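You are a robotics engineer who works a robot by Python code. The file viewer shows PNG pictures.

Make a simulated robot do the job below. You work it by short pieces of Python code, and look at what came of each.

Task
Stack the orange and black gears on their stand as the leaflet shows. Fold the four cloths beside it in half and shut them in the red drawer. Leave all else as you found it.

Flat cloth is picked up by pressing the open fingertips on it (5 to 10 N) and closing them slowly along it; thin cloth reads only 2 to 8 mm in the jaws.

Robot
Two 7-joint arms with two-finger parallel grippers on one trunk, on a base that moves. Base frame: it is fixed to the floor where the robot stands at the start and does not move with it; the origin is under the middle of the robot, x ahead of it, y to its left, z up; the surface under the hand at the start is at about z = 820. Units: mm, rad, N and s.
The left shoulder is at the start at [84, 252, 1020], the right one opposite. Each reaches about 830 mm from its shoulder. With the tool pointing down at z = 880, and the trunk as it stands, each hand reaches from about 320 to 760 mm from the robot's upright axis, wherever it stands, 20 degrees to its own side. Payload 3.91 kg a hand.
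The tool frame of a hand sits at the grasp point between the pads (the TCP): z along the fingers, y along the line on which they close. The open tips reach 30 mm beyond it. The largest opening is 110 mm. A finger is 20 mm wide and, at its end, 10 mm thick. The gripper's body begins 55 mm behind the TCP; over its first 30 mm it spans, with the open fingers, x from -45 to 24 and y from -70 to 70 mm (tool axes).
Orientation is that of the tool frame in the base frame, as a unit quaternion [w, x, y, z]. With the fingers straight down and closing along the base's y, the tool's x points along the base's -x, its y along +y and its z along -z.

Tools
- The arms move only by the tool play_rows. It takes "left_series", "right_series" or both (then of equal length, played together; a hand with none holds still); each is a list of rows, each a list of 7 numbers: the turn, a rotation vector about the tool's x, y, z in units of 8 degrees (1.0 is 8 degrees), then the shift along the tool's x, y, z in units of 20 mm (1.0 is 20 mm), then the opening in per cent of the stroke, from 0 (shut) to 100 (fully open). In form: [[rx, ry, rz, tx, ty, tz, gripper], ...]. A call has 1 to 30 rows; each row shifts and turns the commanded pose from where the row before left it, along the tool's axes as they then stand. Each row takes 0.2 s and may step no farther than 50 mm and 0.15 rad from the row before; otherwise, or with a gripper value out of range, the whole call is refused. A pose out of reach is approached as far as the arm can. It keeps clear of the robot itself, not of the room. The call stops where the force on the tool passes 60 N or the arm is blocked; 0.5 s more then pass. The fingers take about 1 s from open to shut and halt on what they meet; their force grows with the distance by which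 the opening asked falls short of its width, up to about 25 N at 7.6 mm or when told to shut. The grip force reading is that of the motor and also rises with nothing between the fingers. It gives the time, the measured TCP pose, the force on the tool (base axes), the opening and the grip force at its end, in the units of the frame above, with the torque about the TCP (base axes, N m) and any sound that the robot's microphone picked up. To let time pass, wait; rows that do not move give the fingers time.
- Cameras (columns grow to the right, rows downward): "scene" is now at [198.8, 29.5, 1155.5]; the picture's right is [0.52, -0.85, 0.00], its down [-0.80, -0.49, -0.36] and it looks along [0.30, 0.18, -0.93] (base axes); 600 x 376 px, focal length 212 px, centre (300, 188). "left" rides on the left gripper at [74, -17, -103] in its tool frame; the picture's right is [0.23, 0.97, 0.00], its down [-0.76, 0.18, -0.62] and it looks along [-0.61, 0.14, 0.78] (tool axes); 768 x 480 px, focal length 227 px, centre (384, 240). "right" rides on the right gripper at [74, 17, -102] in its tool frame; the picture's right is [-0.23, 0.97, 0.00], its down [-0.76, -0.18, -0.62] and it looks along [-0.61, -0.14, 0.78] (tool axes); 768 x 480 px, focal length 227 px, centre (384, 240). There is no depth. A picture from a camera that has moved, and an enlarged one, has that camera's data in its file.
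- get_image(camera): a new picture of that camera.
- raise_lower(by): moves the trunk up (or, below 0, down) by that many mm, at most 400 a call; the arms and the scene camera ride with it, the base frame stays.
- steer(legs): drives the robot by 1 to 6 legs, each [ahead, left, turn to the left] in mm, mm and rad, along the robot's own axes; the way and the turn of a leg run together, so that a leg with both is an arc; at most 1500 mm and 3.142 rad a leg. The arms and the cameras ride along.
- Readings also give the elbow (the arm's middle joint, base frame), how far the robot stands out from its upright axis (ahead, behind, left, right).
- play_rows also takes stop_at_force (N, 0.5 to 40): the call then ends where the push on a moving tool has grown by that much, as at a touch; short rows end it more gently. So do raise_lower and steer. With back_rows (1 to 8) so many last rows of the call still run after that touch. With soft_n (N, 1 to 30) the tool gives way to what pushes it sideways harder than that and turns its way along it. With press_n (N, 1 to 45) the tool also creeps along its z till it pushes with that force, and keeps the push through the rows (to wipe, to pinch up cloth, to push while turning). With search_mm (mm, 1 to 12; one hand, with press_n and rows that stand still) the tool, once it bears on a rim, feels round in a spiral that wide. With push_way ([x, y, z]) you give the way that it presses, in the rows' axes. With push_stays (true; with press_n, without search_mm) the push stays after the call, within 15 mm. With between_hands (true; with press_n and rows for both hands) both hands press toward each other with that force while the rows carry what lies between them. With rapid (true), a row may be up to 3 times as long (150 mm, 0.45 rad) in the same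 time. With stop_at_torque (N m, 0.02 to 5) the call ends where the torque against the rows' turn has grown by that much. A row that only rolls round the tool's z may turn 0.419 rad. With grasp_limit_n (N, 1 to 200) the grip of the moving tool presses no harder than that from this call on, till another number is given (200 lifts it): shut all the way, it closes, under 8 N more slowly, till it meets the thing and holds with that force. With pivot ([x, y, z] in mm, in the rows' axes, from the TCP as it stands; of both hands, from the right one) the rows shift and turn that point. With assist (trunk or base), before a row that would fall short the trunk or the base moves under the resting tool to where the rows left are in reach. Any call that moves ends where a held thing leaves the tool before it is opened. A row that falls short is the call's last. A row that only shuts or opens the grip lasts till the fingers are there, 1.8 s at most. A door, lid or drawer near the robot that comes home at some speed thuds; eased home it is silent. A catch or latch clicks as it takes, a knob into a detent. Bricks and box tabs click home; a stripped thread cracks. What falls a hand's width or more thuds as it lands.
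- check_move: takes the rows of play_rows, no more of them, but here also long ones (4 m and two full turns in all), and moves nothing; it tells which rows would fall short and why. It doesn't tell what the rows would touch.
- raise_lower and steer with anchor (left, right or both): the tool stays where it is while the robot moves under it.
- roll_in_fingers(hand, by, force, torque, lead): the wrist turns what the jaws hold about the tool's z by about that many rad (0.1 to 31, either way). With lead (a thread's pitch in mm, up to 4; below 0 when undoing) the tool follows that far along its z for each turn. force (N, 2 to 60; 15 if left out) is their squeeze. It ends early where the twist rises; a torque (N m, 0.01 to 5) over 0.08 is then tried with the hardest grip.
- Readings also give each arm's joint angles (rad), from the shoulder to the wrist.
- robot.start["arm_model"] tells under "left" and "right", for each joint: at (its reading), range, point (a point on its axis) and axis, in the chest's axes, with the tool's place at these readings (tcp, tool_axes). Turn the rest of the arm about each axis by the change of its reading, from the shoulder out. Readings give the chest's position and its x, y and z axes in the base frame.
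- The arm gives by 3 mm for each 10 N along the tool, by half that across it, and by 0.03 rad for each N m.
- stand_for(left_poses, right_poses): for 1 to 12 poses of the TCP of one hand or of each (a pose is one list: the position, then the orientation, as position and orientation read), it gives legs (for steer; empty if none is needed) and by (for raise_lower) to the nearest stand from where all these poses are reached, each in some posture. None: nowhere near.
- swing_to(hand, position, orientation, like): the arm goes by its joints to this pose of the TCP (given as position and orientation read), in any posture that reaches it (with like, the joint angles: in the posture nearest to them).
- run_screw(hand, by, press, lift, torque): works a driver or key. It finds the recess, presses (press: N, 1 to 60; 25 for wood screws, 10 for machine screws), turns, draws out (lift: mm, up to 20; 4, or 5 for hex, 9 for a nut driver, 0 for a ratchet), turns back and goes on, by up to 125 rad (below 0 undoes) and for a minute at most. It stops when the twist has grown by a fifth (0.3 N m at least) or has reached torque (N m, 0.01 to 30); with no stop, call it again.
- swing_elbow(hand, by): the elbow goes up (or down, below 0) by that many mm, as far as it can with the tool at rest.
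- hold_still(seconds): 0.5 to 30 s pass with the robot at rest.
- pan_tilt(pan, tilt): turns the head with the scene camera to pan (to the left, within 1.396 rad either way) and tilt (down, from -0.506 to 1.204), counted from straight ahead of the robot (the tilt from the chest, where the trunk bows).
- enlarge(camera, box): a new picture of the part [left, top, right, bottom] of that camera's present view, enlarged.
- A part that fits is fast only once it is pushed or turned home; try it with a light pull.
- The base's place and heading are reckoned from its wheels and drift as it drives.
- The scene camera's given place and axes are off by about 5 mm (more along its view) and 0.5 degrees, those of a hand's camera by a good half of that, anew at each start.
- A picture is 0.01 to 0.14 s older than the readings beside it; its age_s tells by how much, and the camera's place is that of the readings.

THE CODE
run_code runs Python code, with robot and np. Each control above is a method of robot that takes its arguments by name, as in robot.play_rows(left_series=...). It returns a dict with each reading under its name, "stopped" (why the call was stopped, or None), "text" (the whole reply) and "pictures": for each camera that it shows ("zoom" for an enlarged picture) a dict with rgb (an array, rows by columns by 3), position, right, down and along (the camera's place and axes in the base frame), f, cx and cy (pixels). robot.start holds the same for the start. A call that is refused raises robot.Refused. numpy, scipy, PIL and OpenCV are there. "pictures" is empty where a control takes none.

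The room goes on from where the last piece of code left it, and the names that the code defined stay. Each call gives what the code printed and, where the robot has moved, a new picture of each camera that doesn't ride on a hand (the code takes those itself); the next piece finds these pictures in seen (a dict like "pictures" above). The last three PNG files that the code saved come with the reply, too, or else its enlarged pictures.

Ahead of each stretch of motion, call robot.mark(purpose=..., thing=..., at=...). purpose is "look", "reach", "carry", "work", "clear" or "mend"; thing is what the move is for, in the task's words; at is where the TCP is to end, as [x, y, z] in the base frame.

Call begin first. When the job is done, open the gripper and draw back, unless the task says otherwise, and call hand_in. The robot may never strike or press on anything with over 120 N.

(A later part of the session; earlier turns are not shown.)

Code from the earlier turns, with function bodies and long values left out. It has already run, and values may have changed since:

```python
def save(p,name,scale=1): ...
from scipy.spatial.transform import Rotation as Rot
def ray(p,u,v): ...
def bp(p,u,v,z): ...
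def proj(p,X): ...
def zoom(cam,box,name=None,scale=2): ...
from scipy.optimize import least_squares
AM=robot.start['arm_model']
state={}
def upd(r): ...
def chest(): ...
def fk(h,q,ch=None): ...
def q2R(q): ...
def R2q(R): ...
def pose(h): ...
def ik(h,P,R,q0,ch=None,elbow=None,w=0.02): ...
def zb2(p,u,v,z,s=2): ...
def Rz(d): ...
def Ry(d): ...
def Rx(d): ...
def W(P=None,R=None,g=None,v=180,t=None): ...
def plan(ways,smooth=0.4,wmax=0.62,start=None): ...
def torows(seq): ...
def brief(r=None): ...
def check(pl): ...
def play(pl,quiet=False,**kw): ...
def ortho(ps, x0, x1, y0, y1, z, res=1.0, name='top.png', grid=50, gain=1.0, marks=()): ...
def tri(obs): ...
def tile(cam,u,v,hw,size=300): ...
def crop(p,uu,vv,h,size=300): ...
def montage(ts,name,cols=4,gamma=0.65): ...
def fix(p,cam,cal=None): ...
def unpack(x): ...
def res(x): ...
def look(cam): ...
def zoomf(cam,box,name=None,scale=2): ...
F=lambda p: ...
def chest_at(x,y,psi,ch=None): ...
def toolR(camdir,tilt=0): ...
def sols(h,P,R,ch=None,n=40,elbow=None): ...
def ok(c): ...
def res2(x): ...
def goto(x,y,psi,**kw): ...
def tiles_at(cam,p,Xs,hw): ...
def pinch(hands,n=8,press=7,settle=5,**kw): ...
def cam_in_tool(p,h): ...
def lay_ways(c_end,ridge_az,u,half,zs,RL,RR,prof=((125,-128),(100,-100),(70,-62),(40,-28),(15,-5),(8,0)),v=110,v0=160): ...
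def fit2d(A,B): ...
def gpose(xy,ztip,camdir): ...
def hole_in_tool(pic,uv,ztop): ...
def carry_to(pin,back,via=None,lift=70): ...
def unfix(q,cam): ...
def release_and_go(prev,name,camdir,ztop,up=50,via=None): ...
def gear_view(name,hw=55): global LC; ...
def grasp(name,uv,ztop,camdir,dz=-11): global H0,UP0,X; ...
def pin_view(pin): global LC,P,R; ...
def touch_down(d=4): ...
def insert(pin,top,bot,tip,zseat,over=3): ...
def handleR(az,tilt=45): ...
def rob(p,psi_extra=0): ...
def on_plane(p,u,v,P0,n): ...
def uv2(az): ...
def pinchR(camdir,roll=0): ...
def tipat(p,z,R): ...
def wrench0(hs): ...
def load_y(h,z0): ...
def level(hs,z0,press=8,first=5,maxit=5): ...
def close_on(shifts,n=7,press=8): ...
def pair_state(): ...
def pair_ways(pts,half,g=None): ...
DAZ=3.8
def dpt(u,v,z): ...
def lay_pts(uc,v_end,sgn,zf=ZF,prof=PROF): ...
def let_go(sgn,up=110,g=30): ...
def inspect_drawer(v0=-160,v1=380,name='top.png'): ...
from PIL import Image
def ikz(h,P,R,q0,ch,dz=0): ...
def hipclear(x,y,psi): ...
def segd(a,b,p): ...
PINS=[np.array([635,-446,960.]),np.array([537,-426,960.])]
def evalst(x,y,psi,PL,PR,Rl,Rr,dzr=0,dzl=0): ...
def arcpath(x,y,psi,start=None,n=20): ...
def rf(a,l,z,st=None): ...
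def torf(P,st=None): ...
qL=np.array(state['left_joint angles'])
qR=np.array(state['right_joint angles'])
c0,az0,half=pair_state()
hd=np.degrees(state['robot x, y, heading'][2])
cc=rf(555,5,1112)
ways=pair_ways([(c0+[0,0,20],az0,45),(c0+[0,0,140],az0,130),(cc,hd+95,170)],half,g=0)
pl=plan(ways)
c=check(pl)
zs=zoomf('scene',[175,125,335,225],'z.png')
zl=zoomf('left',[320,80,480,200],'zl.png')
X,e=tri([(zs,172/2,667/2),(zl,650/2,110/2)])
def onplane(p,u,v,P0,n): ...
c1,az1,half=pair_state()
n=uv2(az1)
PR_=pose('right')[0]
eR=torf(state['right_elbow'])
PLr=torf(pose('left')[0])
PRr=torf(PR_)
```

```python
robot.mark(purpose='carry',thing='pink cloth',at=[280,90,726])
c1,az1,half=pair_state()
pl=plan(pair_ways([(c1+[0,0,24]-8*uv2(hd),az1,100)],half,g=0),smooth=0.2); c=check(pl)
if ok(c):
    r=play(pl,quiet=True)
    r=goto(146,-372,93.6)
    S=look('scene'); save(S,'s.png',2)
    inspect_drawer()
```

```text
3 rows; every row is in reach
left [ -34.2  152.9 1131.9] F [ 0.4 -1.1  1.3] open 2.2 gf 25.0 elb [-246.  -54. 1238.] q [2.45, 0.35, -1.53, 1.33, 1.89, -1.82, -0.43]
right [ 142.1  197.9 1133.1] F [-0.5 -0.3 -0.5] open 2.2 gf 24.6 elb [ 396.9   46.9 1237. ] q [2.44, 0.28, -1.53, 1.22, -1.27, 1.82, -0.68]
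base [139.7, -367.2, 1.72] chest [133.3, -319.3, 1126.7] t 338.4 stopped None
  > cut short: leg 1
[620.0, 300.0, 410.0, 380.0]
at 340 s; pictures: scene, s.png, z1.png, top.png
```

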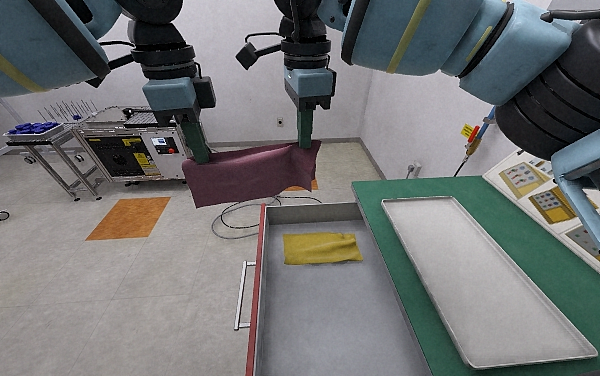

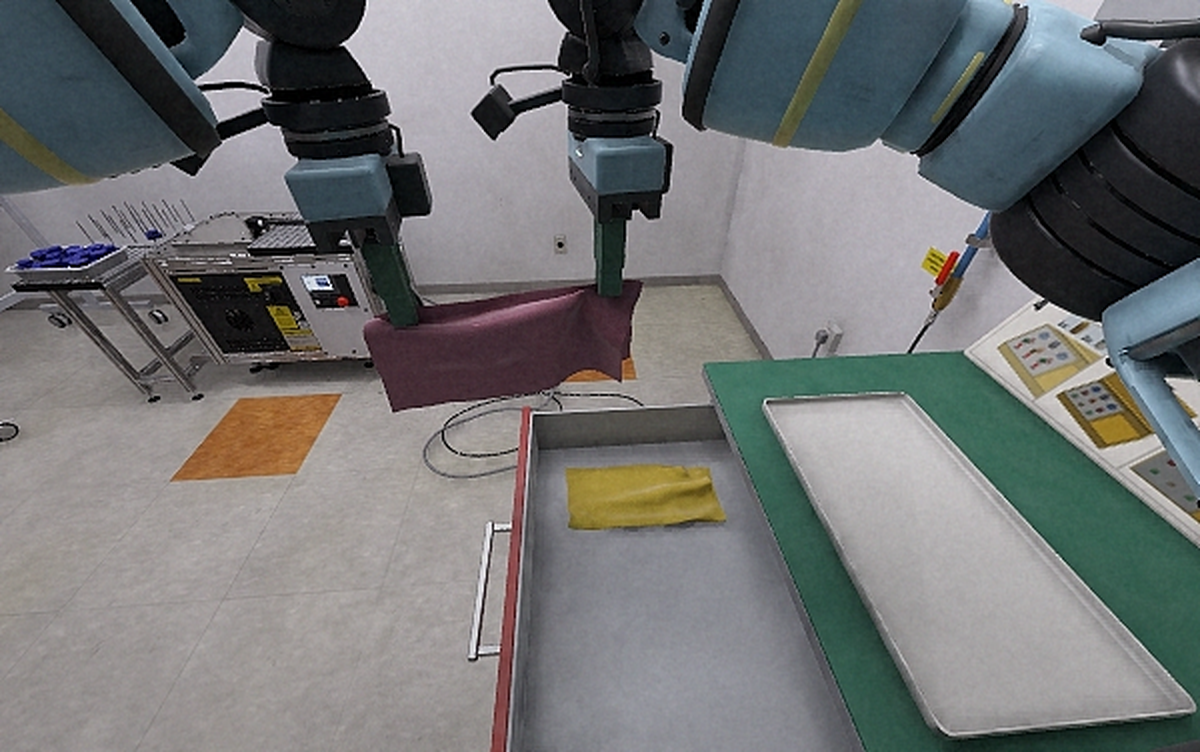

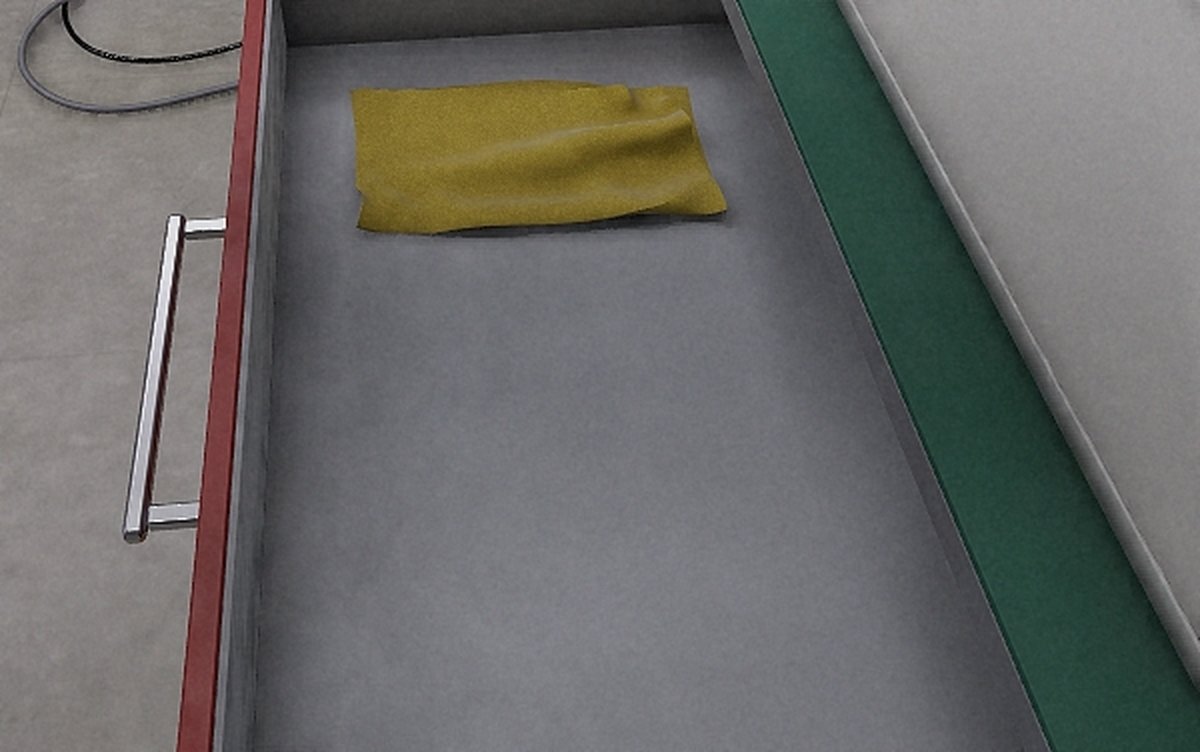

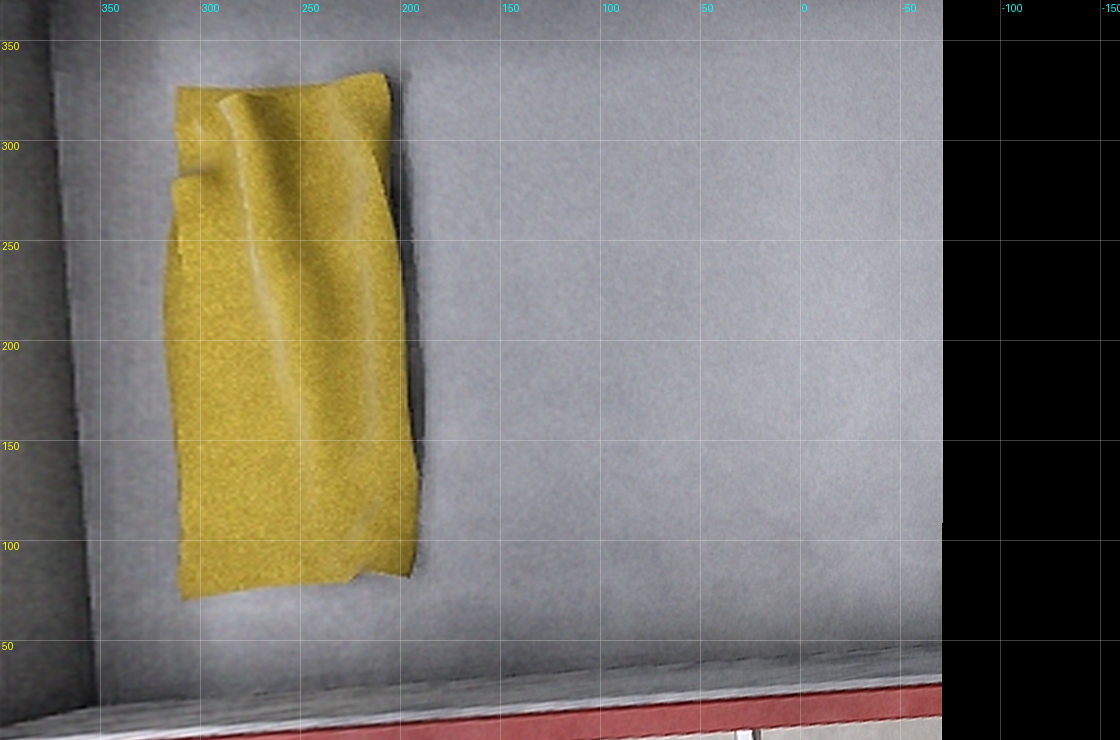

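```python
PROF2=((135,-178),(102,-168),(88,-132),(62,-86),(38,-46),(18,-14),(11,0))
def lay_ways(uc,v_end,sgn,half,pre=(),prof=PROF2,zf=687,dzl=3):
    pts=list(pre)+lay_pts(uc,v_end,sgn,zf=zf,prof=prof)
    ws=pair_ways(pts,half,g=0)
    for w in ws['left']: w['P']=w['P']+[0,0,dzl]
    return ws
c1,az1,half=pair_state(); print(c1,az1,half)
robot.mark(purpose='carry',thing='pink cloth',at=[float(x) for x in dpt(197+half,165,728)])
ways=lay_ways(197,165,+1,half,pre=[(dpt(186,35,1000),DAZ+182,210)])
pl=plan(ways); c=check(pl)
if ok(c):
    r=play(pl)
    inspect_drawer()
    pr=look('right'); pl_=look('left')
    Image.fromarray(np.hstack([pl_['rgb'],pr['rgb']])).save('m.png')
```

```text
[  53.9  175.4 1132.5] -165.68117500006034 90.9762194202419
24 rows; every row is in reach
left [ 95.1 172.6 731.5] F [ 0.  -1.2  1.2] open 2.2 gf 25.1 elb [-124.9  -15.  1030. ] q [1.83, -0.04, -1.86, 1.03, 1.5, -1.21, -0.54]
right [276.6 184.2 727.8] F [ 0.  -0.2 -0.1] open 2.2 gf 24.6 elb [ 514.    32.9 1044.1] q [1.84, 0.64, -1.83, 1.54, -1.76, 1.17, -0.53]
base [139.7, -367.1, 1.72] chest [133.2, -318.8, 1126.3] t 345.5 stopped None
  > left joints allow a turn about the tool's z of: [2.443, -3.491]
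  > right joints allow a turn about the tool's z of: [3.491, -2.443]
at 346 s; pictures: scene, z1.png, top.png, m.png
```

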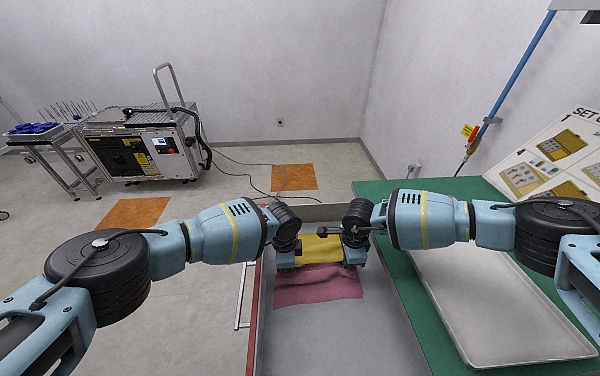

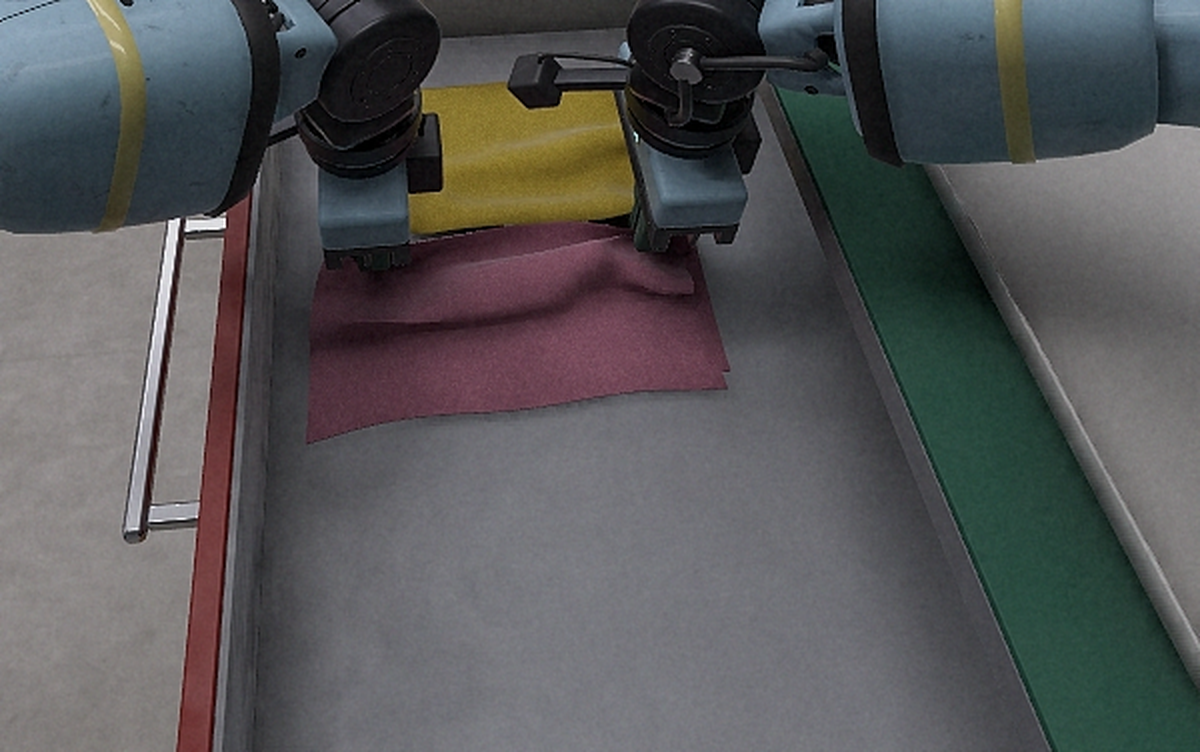

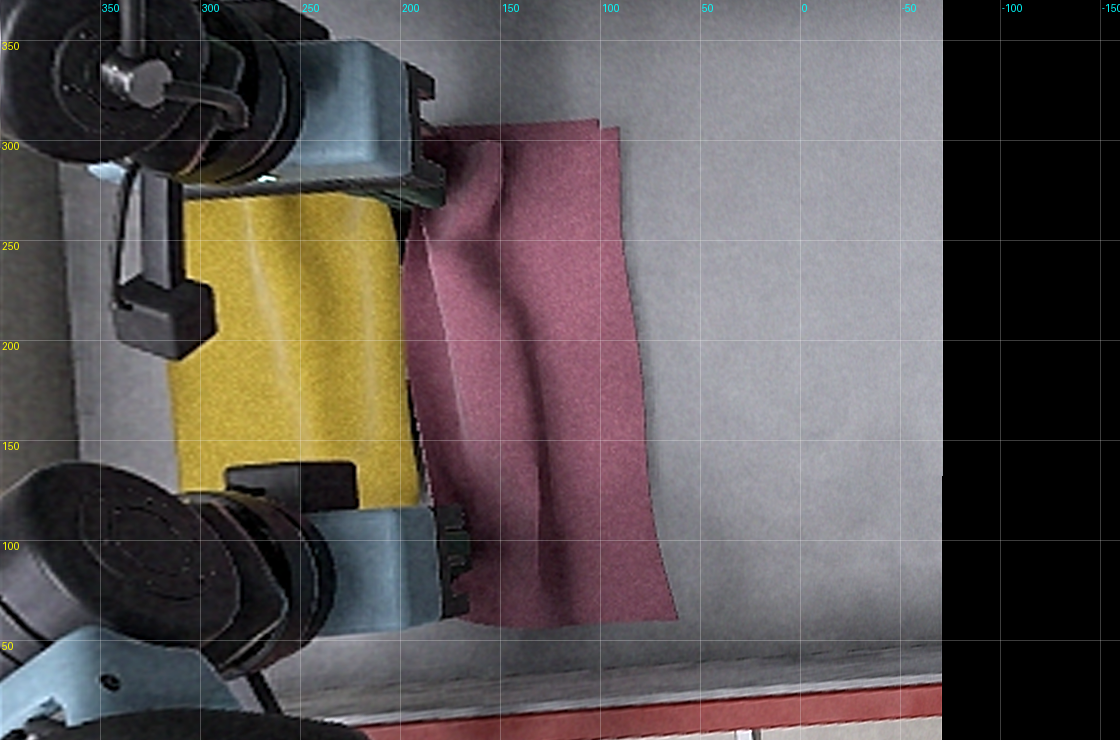

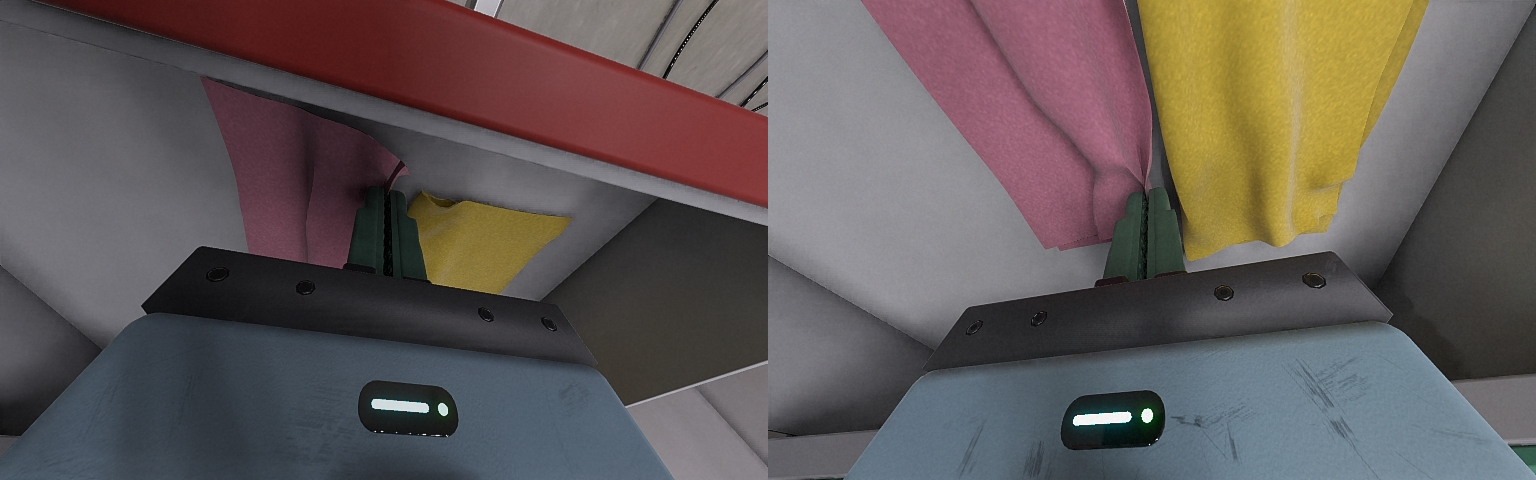

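```python
robot.mark(purpose='clear',thing='pink cloth',at=[275,210,850])
r=let_go(+1,up=125)
inspect_drawer()
pr=look('right'); pl_=look('left')
Image.fromarray(np.hstack([pl_['rgb'],pr['rgb']])).save('m.png')
```

```text
left [ 93.8 199.7 856. ] F [-0.4 -1.1  1.4] open 41.4 gf 0.1 elb [-132.    -4.9 1097.8] q [2.02, -0.02, -1.75, 1.06, 1.62, -1.4, -0.57]
right [275.  211.5 852.6] F [-0.5 -0.1 -0.3] open 40.9 gf 0.0 elb [ 521.9   38.1 1105.1] q [2.04, 0.68, -1.76, 1.58, -1.59, 1.37, -0.58]
base [139.7, -367.1, 1.72] chest [133.3, -318.8, 1127.0] t 347.9 stopped None
  > left joints allow a turn about the tool's z of: [2.269, -3.491]
  > right joints allow a turn about the tool's z of: [3.491, -2.269]
at 348 s; pictures: scene, z1.png, top.png, m.png
```

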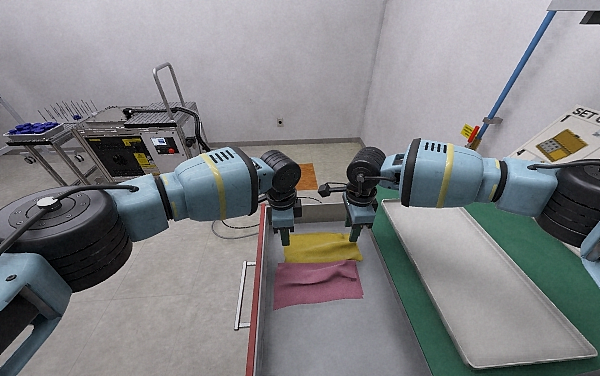

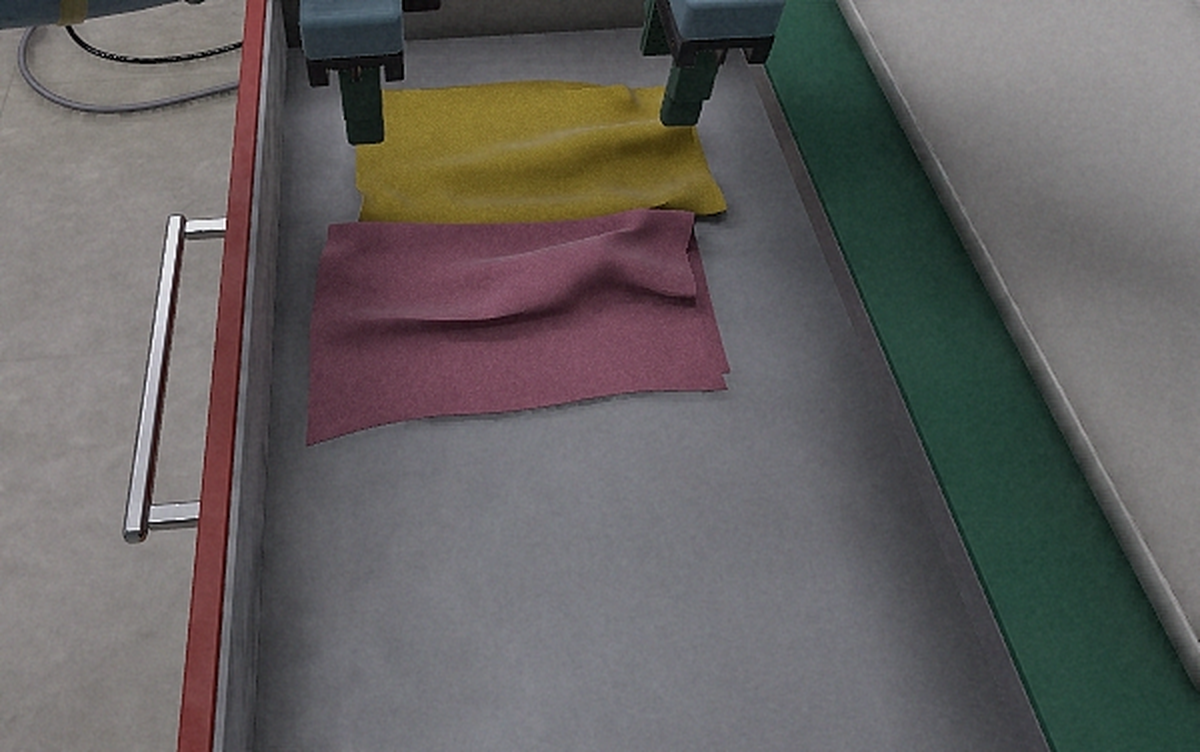

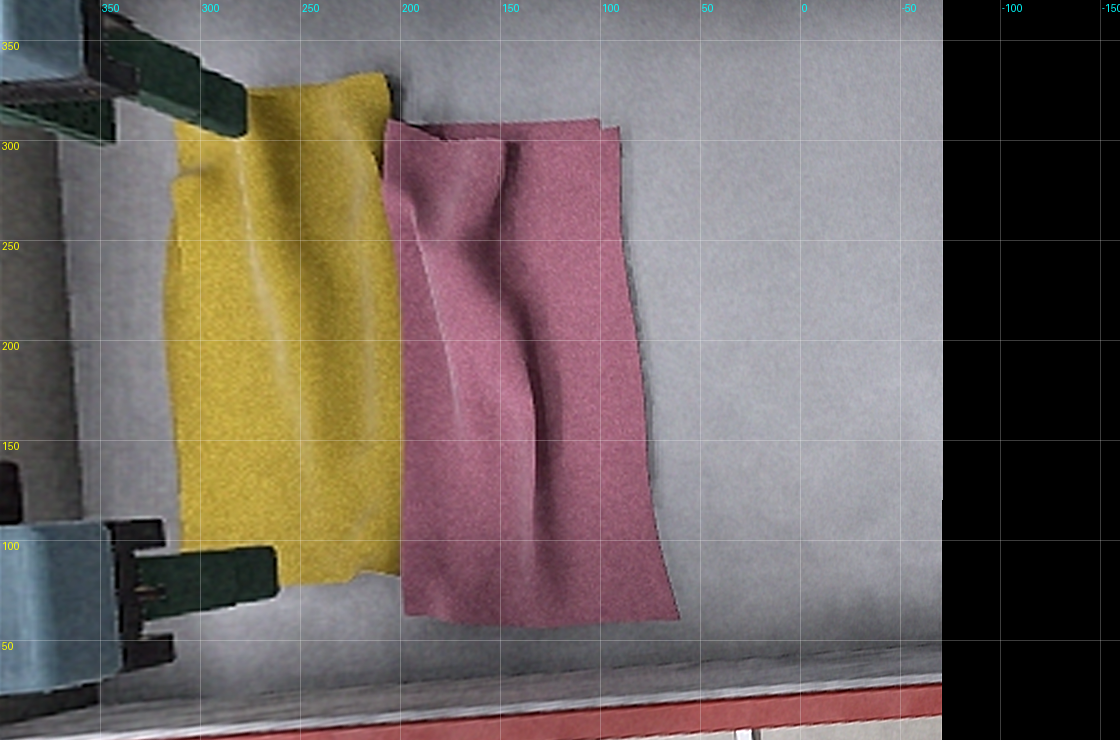

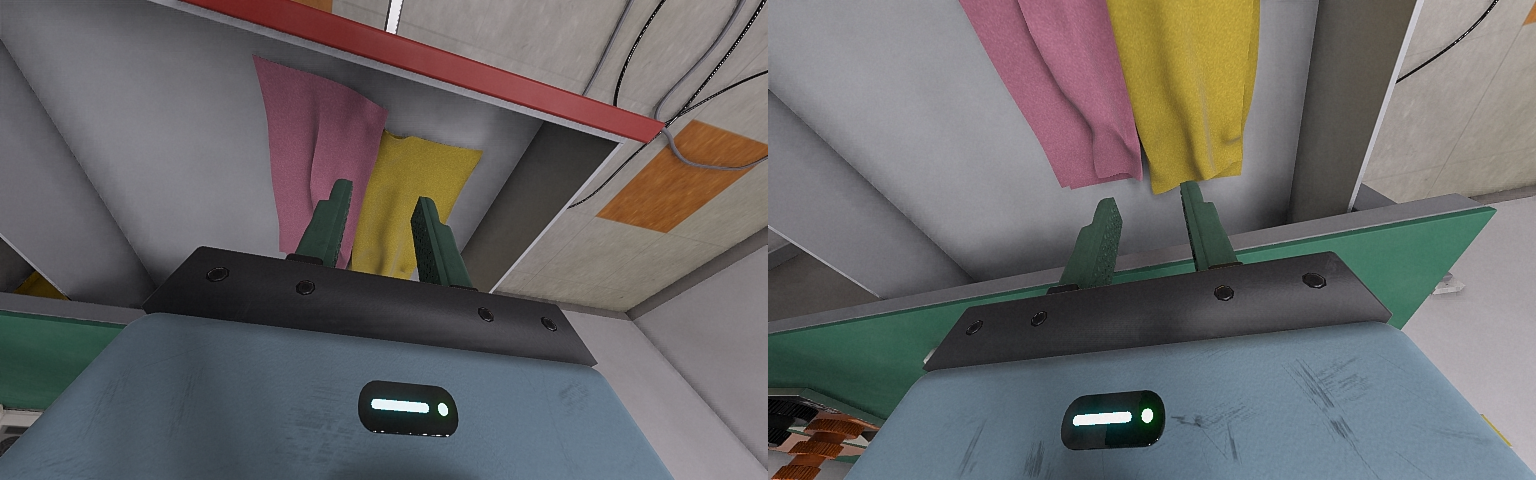

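```python
zl=zoomf('left',[240,40,400,140],'zl.png')
zr=zoomf('right',[270,110,430,210],'zr.png')
zs=zoomf('scene',[265,255,365,317],'zs.png')
for n_ in('zl.png','zr.png','zs.png'):
    im=np.array(Image.open(n_)).astype(float); Image.fromarray(np.clip(im*1.6,0,255).astype(np.uint8)).save(n_)
```

```text
at 348 s; pictures: zl.png, zr.png, zs.png
```

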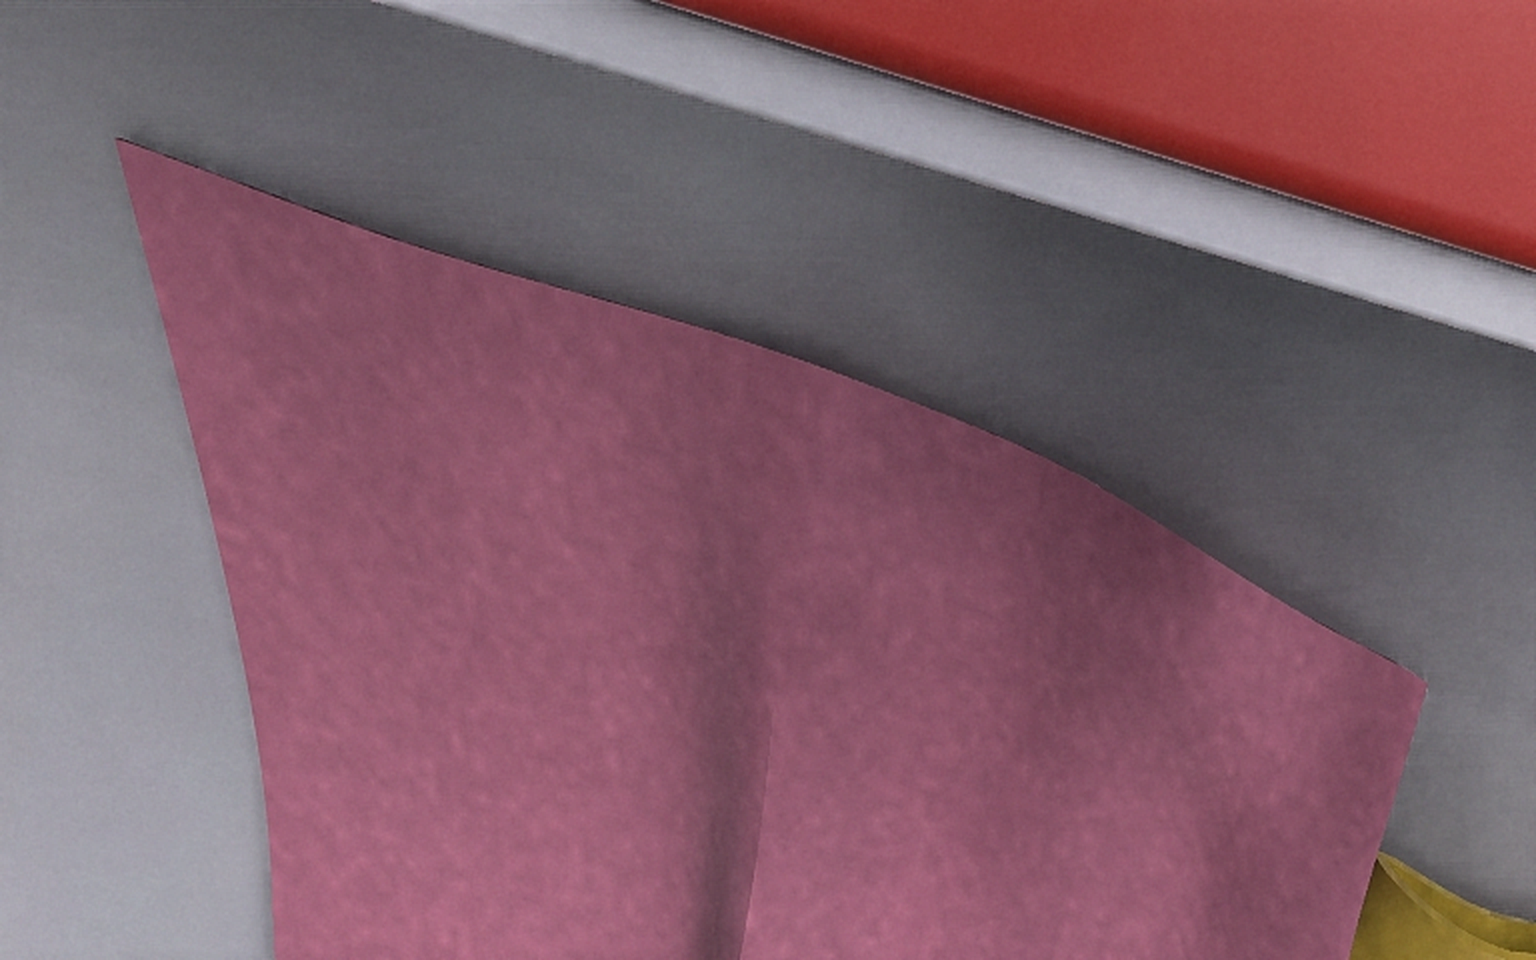

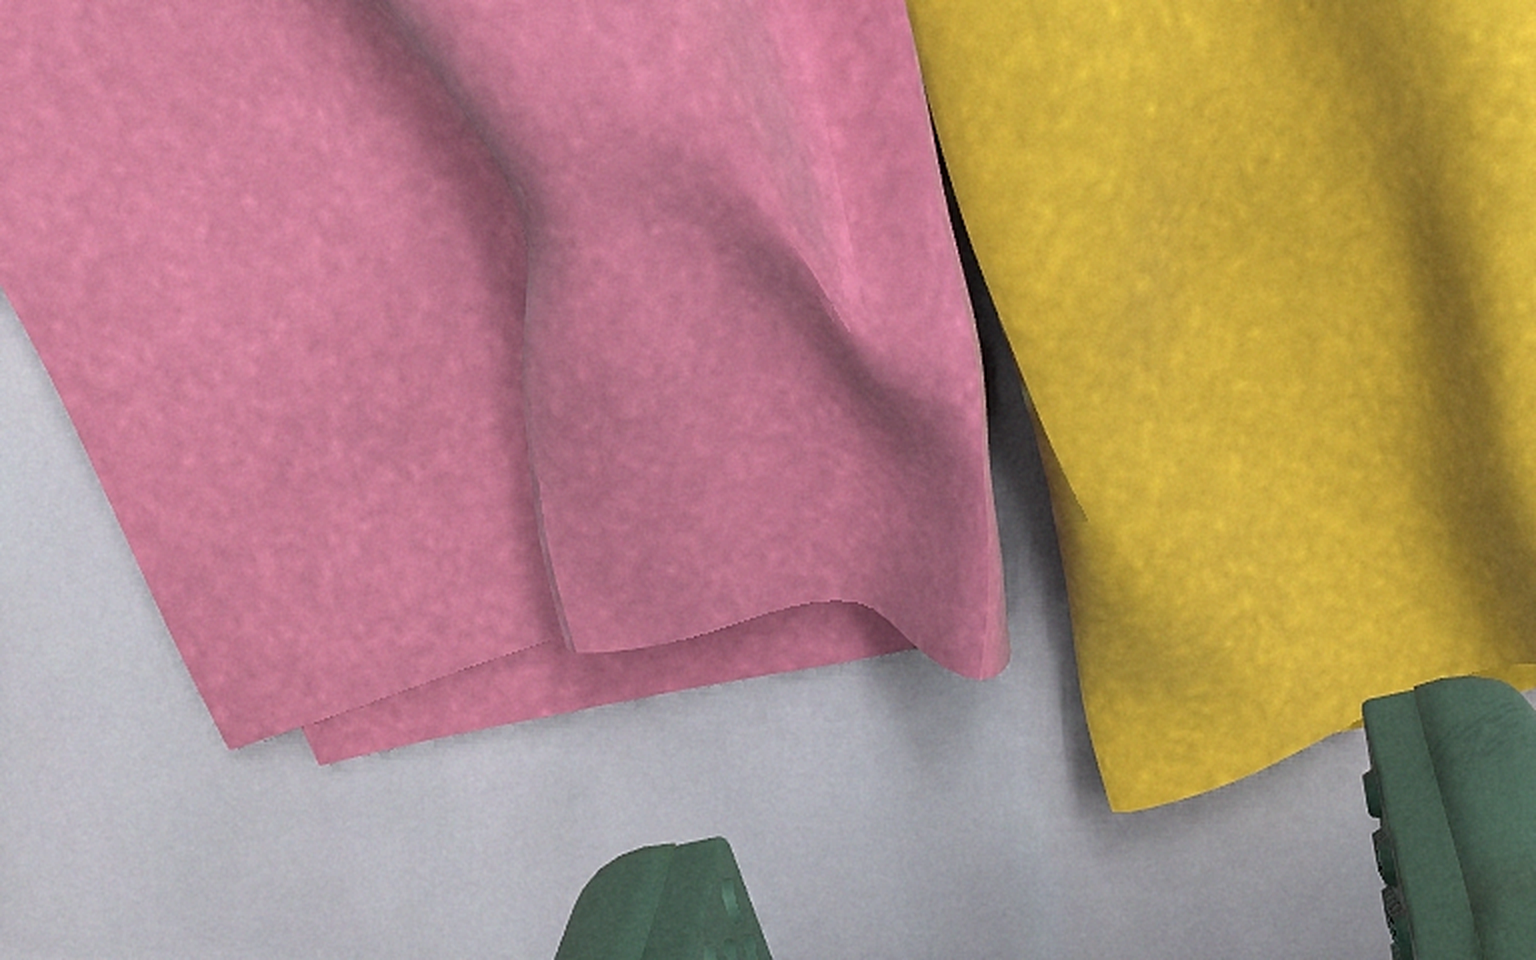

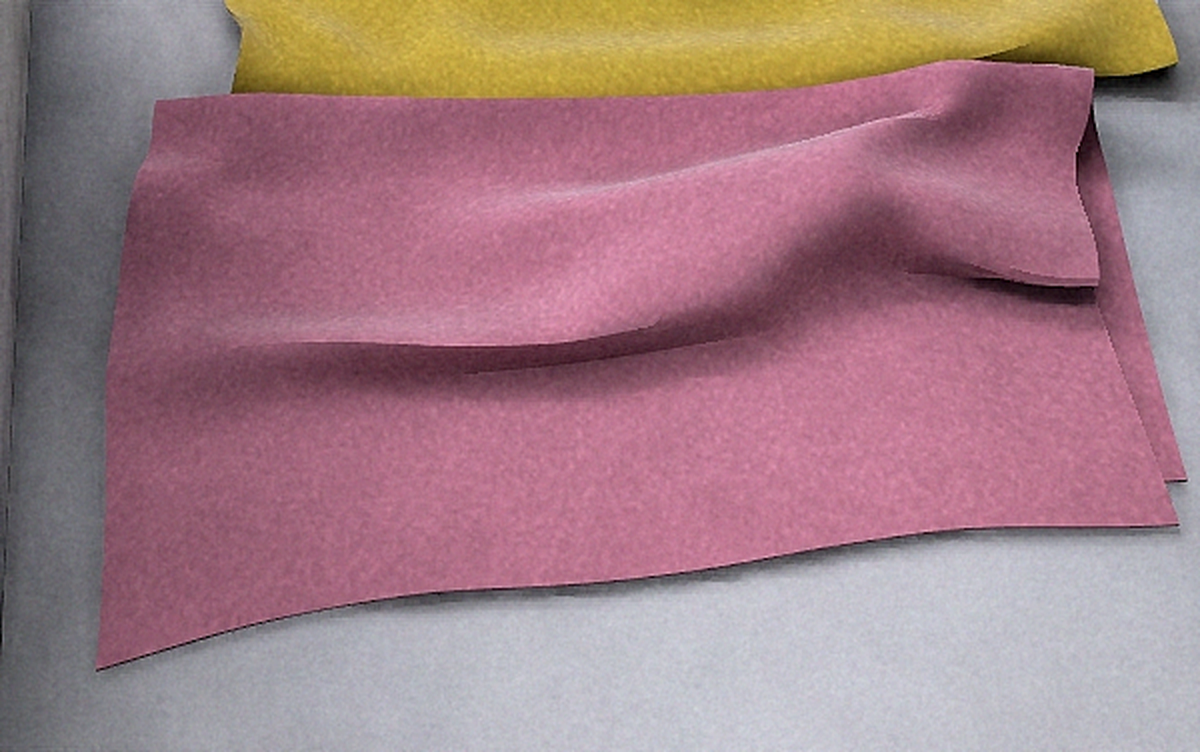

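```python
from scipy.ndimage import gaussian_filter
def relief(ps,x0,x1,y0,y1,z,name,res=0.25,s1=5,s2=40,k=14):
    o=ortho(ps,x0,x1,y0,y1,z,res=res,name=None,grid=0).astype(float).mean(2)
    g=gaussian_filter(o,s1); b=gaussian_filter(o,s2); im=np.clip(128+k*100*(g/np.maximum(b,1)-1),0,255).astype(np.uint8)
    return im
a=relief([zl],40,180,40,210,689,None); b=relief([zs],40,180,40,210,689,None)
Image.fromarray(np.hstack([a,b])).save('m.png')
```

```text
at 348 s; pictures: m.png
```

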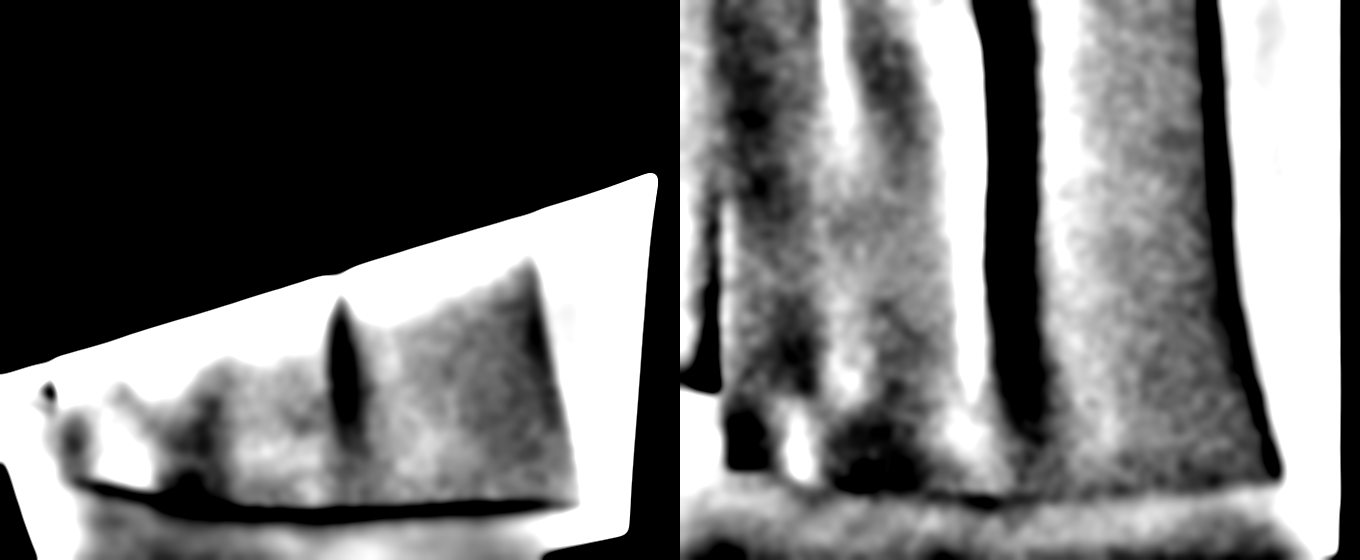

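```python
def swivel(h,pts):
    s,e,w=pts[1],pts[3],pts[5]; a=(w-s)/np.linalg.norm(w-s); o=np.cross(a,[0,0,1.]); o/=np.linalg.norm(o); up=np.cross(o,a)
    if h=='left': o=-o
    d=e-s; return np.degrees(np.arctan2(d@up,d@o))
def iks(h,P,R,q0,ch,sw):
    rg=np.array(AM[h]['range']); q0=np.clip(np.array(q0,float),rg[:,0]+0.03,rg[:,1]-0.03)
    def f(q):
        p,A,pts=fk(h,q,ch)
        return np.concatenate([p-P,200*Rot.from_matrix(A@R.T).as_rotvec(),0.05*(q-q0),[0.3*(swivel(h,pts)-sw)]])
    s=least_squares(f,q0,bounds=(rg[:,0]+0.02,rg[:,1]-0.02)); p,A,pts=fk(h,s.x,ch)
    return s.x,np.linalg.norm(p-P)+200*np.linalg.norm(Rot.from_matrix(A@R.T).as_rotvec()),pts
def evals(st,PL,PR,Rl,Rr,swl=0,swr=0):
    ch=chest_at(*st); out=f'{st}: hip {hipclear(*st):.0f} knee x {max(rf(185,110,0,st)[0],rf(185,-110,0,st)[0]):.0f}'
    for h,P,R,q0,sw in(('left',PL,Rl,qL,swl),('right',PR,Rr,qR,swr)):
        if P is None: continue
        q,e,pts=iks(h,np.array(P,float),R,q0,ch,sw)
        pc=min(min(segd(pts[3],pts[5],p),segd(pts[1],pts[3],p)) for p in PINS)
        out+=f'\n   {h} err {e:.1f} d {np.linalg.norm(pts[5]-pts[1]):.0f} sw {swivel(h,pts):.0f} elb {pts[3].round(0)} pin {pc:.0f} q {[round(float(x),2) for x in q]}'
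    print(out)
qL=np.array(state['left_joint angles']); qR=np.array(state['right_joint angles'])
print('now',[round(swivel(h,fk(h,q)[2])) for h,q in(('left',qL),('right',qR))])
R90=toolR(92,0)
for st in((205,-550,-15),(205,-570,-15),(205,-545,-17),(190,-580,-14)):
    evals(st,(812,-724,850),(816,-904,850),R90,R90,8,55)
st=(205,-560,-15)
print('carry'); Rc=toolR(st[2]+95,0)
for sw in(40,55,70): evals(st,rf(445,110,1130,st),rf(460,-70,1130,st),Rc,Rc,8,sw)
print('transit'); Rc=toolR(st[2]+105,0)
for sw in(40,55,70): evals(st,rf(470,110,1020,st),rf(520,-70,1020,st),Rc,Rc,8,sw)
```

```text
now [8, 8]
(205, -550, -15): hip 147 knee x 412
   left err 0.0 d 627 sw 8 elb [ 629. -480. 1087.] pin 131 q [1.99, -0.13, -1.75, 0.63, 1.66, -1.41, -0.51]
   right err 0.0 d 625 sw 55 elb [ 524. -904. 1138.] pin 477 q [2.2, 0.07, -2.54, 0.66, -0.67, 1.17, -1.54]
(205, -570, -15): hip 167 knee x 412
   left err 0.0 d 615 sw 8 elb [ 643. -471. 1090.] pin 132 q [2.0, -0.04, -1.75, 0.78, 1.65, -1.4, -0.46]
   right err 0.0 d 622 sw 55 elb [ 525. -916. 1143.] pin 483 q [2.22, 0.05, -2.53, 0.7, -0.67, 1.15, -1.5]
(205, -545, -17): hip 133 knee x 414
   left err 0.0 d 622 sw 8 elb [ 641. -472. 1088.] pin 131 q [2.0, -0.07, -1.75, 0.7, 1.66, -1.4, -0.46]
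   right err 0.0 d 634 sw 55 elb [ 518. -887. 1119.] pin 466 q [2.15, -0.0, -2.53, 0.51, -0.65, 1.23, -1.6]
(190, -580, -14): hip 185 knee x 396
   left err 0.0 d 625 sw 8 elb [ 620. -487. 1088.] pin 135 q [1.99, -0.08, -1.75, 0.66, 1.66, -1.41, -0.55]
   right err 0.0 d 631 sw 55 elb [ 520. -909. 1126.] pin 478 q [2.17, 0.01, -2.53, 0.57, -0.65, 1.21, -1.53]
carry
(205, -560, -15): hip 157 knee x 412
   left err 0.0 d 452 sw 8 elb [ 632. -269. 1255.] pin 254 q [2.54, 0.53, -1.54, 1.77, 2.03, -1.74, -0.19]
   right err 0.0 d 479 sw 40 elb [ 403. -953. 1350.] pin 469 q [2.91, 0.3, -2.06, 1.65, -0.78, 1.4, -0.59]
(205, -560, -15): hip 157 knee x 412
   left err 0.0 d 452 sw 8 elb [ 632. -269. 1255.] pin 254 q [2.54, 0.53, -1.54, 1.77, 2.03, -1.74, -0.19]
   right err 0.4 d 480 sw 44 elb [ 398. -944. 1359.] pin 469 q [2.95, 0.28, -2.11, 1.65, -0.73, 1.37, -0.63]
(205, -560, -15): hip 157 knee x 412
   left err 0.0 d 452 sw 8 elb [ 632. -269. 1255.] pin 254 q [2.54, 0.53, -1.54, 1.77, 2.03, -1.74, -0.19]
   right err 0.8 d 480 sw 44 elb [ 398. -944. 1359.] pin 469 q [2.95, 0.28, -2.11, 1.64, -0.73, 1.37, -0.63]
transit
(205, -560, -15): hip 157 knee x 412
   left err 0.0 d 437 sw 8 elb [ 652. -269. 1200.] pin 236 q [2.35, 0.54, -1.64, 1.84, 1.83, -1.58, -0.02]
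   right err 0.0 d 498 sw 40 elb [ 457. -947. 1295.] pin 407 q [2.69, 0.24, -2.16, 1.56, -0.92, 1.23, -0.82]
(205, -560, -15): hip 157 knee x 412
   left err 0.0 d 437 sw 8 elb [ 652. -269. 1200.] pin 236 q [2.35, 0.54, -1.64, 1.84, 1.83, -1.58, -0.02]
   right err 0.0 d 498 sw 55 elb [ 446. -909. 1330.] pin 407 q [2.82, 0.13, -2.38, 1.56, -0.69, 1.1, -0.96]
(205, -560, -15): hip 157 knee x 412
   left err 0.0 d 437 sw 8 elb [ 652. -269. 1200.] pin 236 q [2.35, 0.54, -1.64, 1.84, 1.83, -1.58, -0.02]
   right err 0.1 d 498 sw 67 elb [ 437. -872. 1350.] pin 407 q [2.91, 0.01, -2.55, 1.56, -0.47, 1.01, -1.11]
at 348 s; pictures: none, as the robot has not moved
```

```python
robot.mark(purpose='reach',thing='orange cloth',at=[815,-897,850])
hd=np.degrees(state['robot x, y, heading'][2]); Rh=toolR(hd+105,0)
PLr,PRr=(560,185,1015),(600,5,1015)
ways={'left':[W(rf(*PLr),Rh,34,v=210)],'right':[W(rf(*PRr),Rh,34,v=210)]}
pl=plan(ways); c=check(pl)
mid=(85,-475,-15)
for s in arcpath(*mid,n=8):
    print(np.round(s),'hip',round(hipclear(*s)),'R',rf(*PRr,s).round(),'L',rf(*PLr,s).round(),'rearR',rf(-300,-175,0,s).round())
if ok(c):
    r=play(pl,quiet=True)
    r=upd(robot.swing_elbow(hand='right',by=60)); brief(r)
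    print('swivel',[round(swivel(h,fk(h,state[h+'_joint angles'])[2])) for h in('left','right')], torf(state['right_elbow']).round())
```

```text
9 rows; every row is in reach
[ 140. -367.   99.] hip 161 R [  46.  225. 1015.] L [-126.  159. 1015.] rearR [ 357. -638.    0.]
[ 147. -384.   84.] hip 173 R [ 201.  214. 1015.] L [  18.  192. 1015.] rearR [ 291. -699.    0.]
[ 149. -401.   70.] hip 149 R [ 348.  165. 1015.] L [ 165.  188. 1015.] rearR [ 212. -743.    0.]
[ 148. -419.   56.] hip 128 R [ 479.   81. 1015.] L [ 308.  149. 1015.] rearR [ 125. -766.    0.]
[ 142. -436.   42.] hip 119 R [ 586.  -32. 1015.] L [ 436.   75. 1015.] rearR [  34. -766.    0.]
[ 132. -451.   28.] hip 117 R [ 661. -168. 1015.] L [ 542.  -27. 1015.] rearR [ -53. -745.    0.]
[ 118. -463.   13.] hip 122 R [ 701. -319. 1015.] L [ 620. -153. 1015.] rearR [-133. -702.    0.]
[ 102. -471.   -1.] hip 127 R [ 702. -474. 1015.] L [ 665. -294. 1015.] rearR [-200. -642.    0.]
[  85. -475.  -15.] hip 106 R [ 666. -625. 1015.] L [ 674. -441. 1015.] rearR [-250. -566.    0.]
left [-126.9  160.  1015.1] F [-0.2 -1.1  1. ] open 38.4 gf 0.1 elb [-319.1  -79.8 1188.2] q [2.33, 0.59, -1.69, 1.51, 1.78, -1.61, -0.4]
right [  45.8  225.1 1015.2] F [ 0.   0.2 -0.5] open 37.8 gf 0.0 elb [ 286.1   34.9 1233. ] q [2.47, -0.07, -2.09, 0.93, -0.92, 1.42, -1.0]
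base [139.7, -367.1, 1.72] chest [133.5, -318.7, 1126.3] t 351.6 stopped None
swivel [7, 38] [ 376. -205. 1233.]
at 352 s; pictures: scene
```

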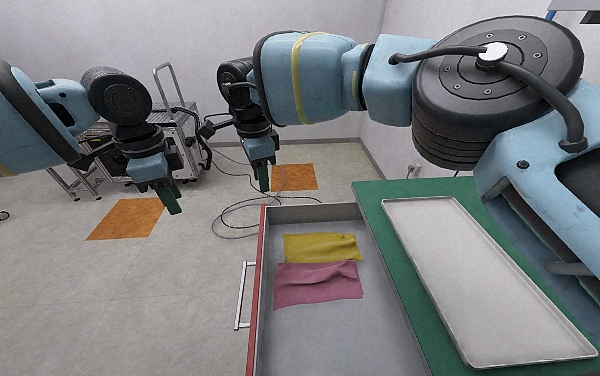

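```python
r=goto(*mid)
S=look('scene'); save(S,'s.png',2)
pr=look('right'); pl_=look('left')
Image.fromarray(np.hstack([pl_['rgb'],pr['rgb']])).save('m.png')
ortho([S,pl_,pr],600,1080,-1020,-330,820.5,res=0.6,name='top.png')
```

```text
left [ 677.3 -453.5 1015.5] F [-0.8  0.3  0.7] open 38.4 gf 0.0 elb [ 538.9 -179.  1188. ] q [2.33, 0.59, -1.69, 1.51, 1.78, -1.61, -0.4]
right [ 664.4 -637.2 1015.4] F [0.  0.3 0.1] open 37.8 gf 0.1 elb [ 391.  -777.  1232.9] q [2.47, -0.07, -2.09, 0.93, -0.92, 1.42, -1.0]
base [88.7, -474.8, -0.282] chest [133.5, -490.6, 1126.2] t 356.8 stopped None
  > cut short: leg 1
[660.0, 300.0, 490.0, 310.0]
at 357 s; pictures: scene, s.png, m.png, top.png
```

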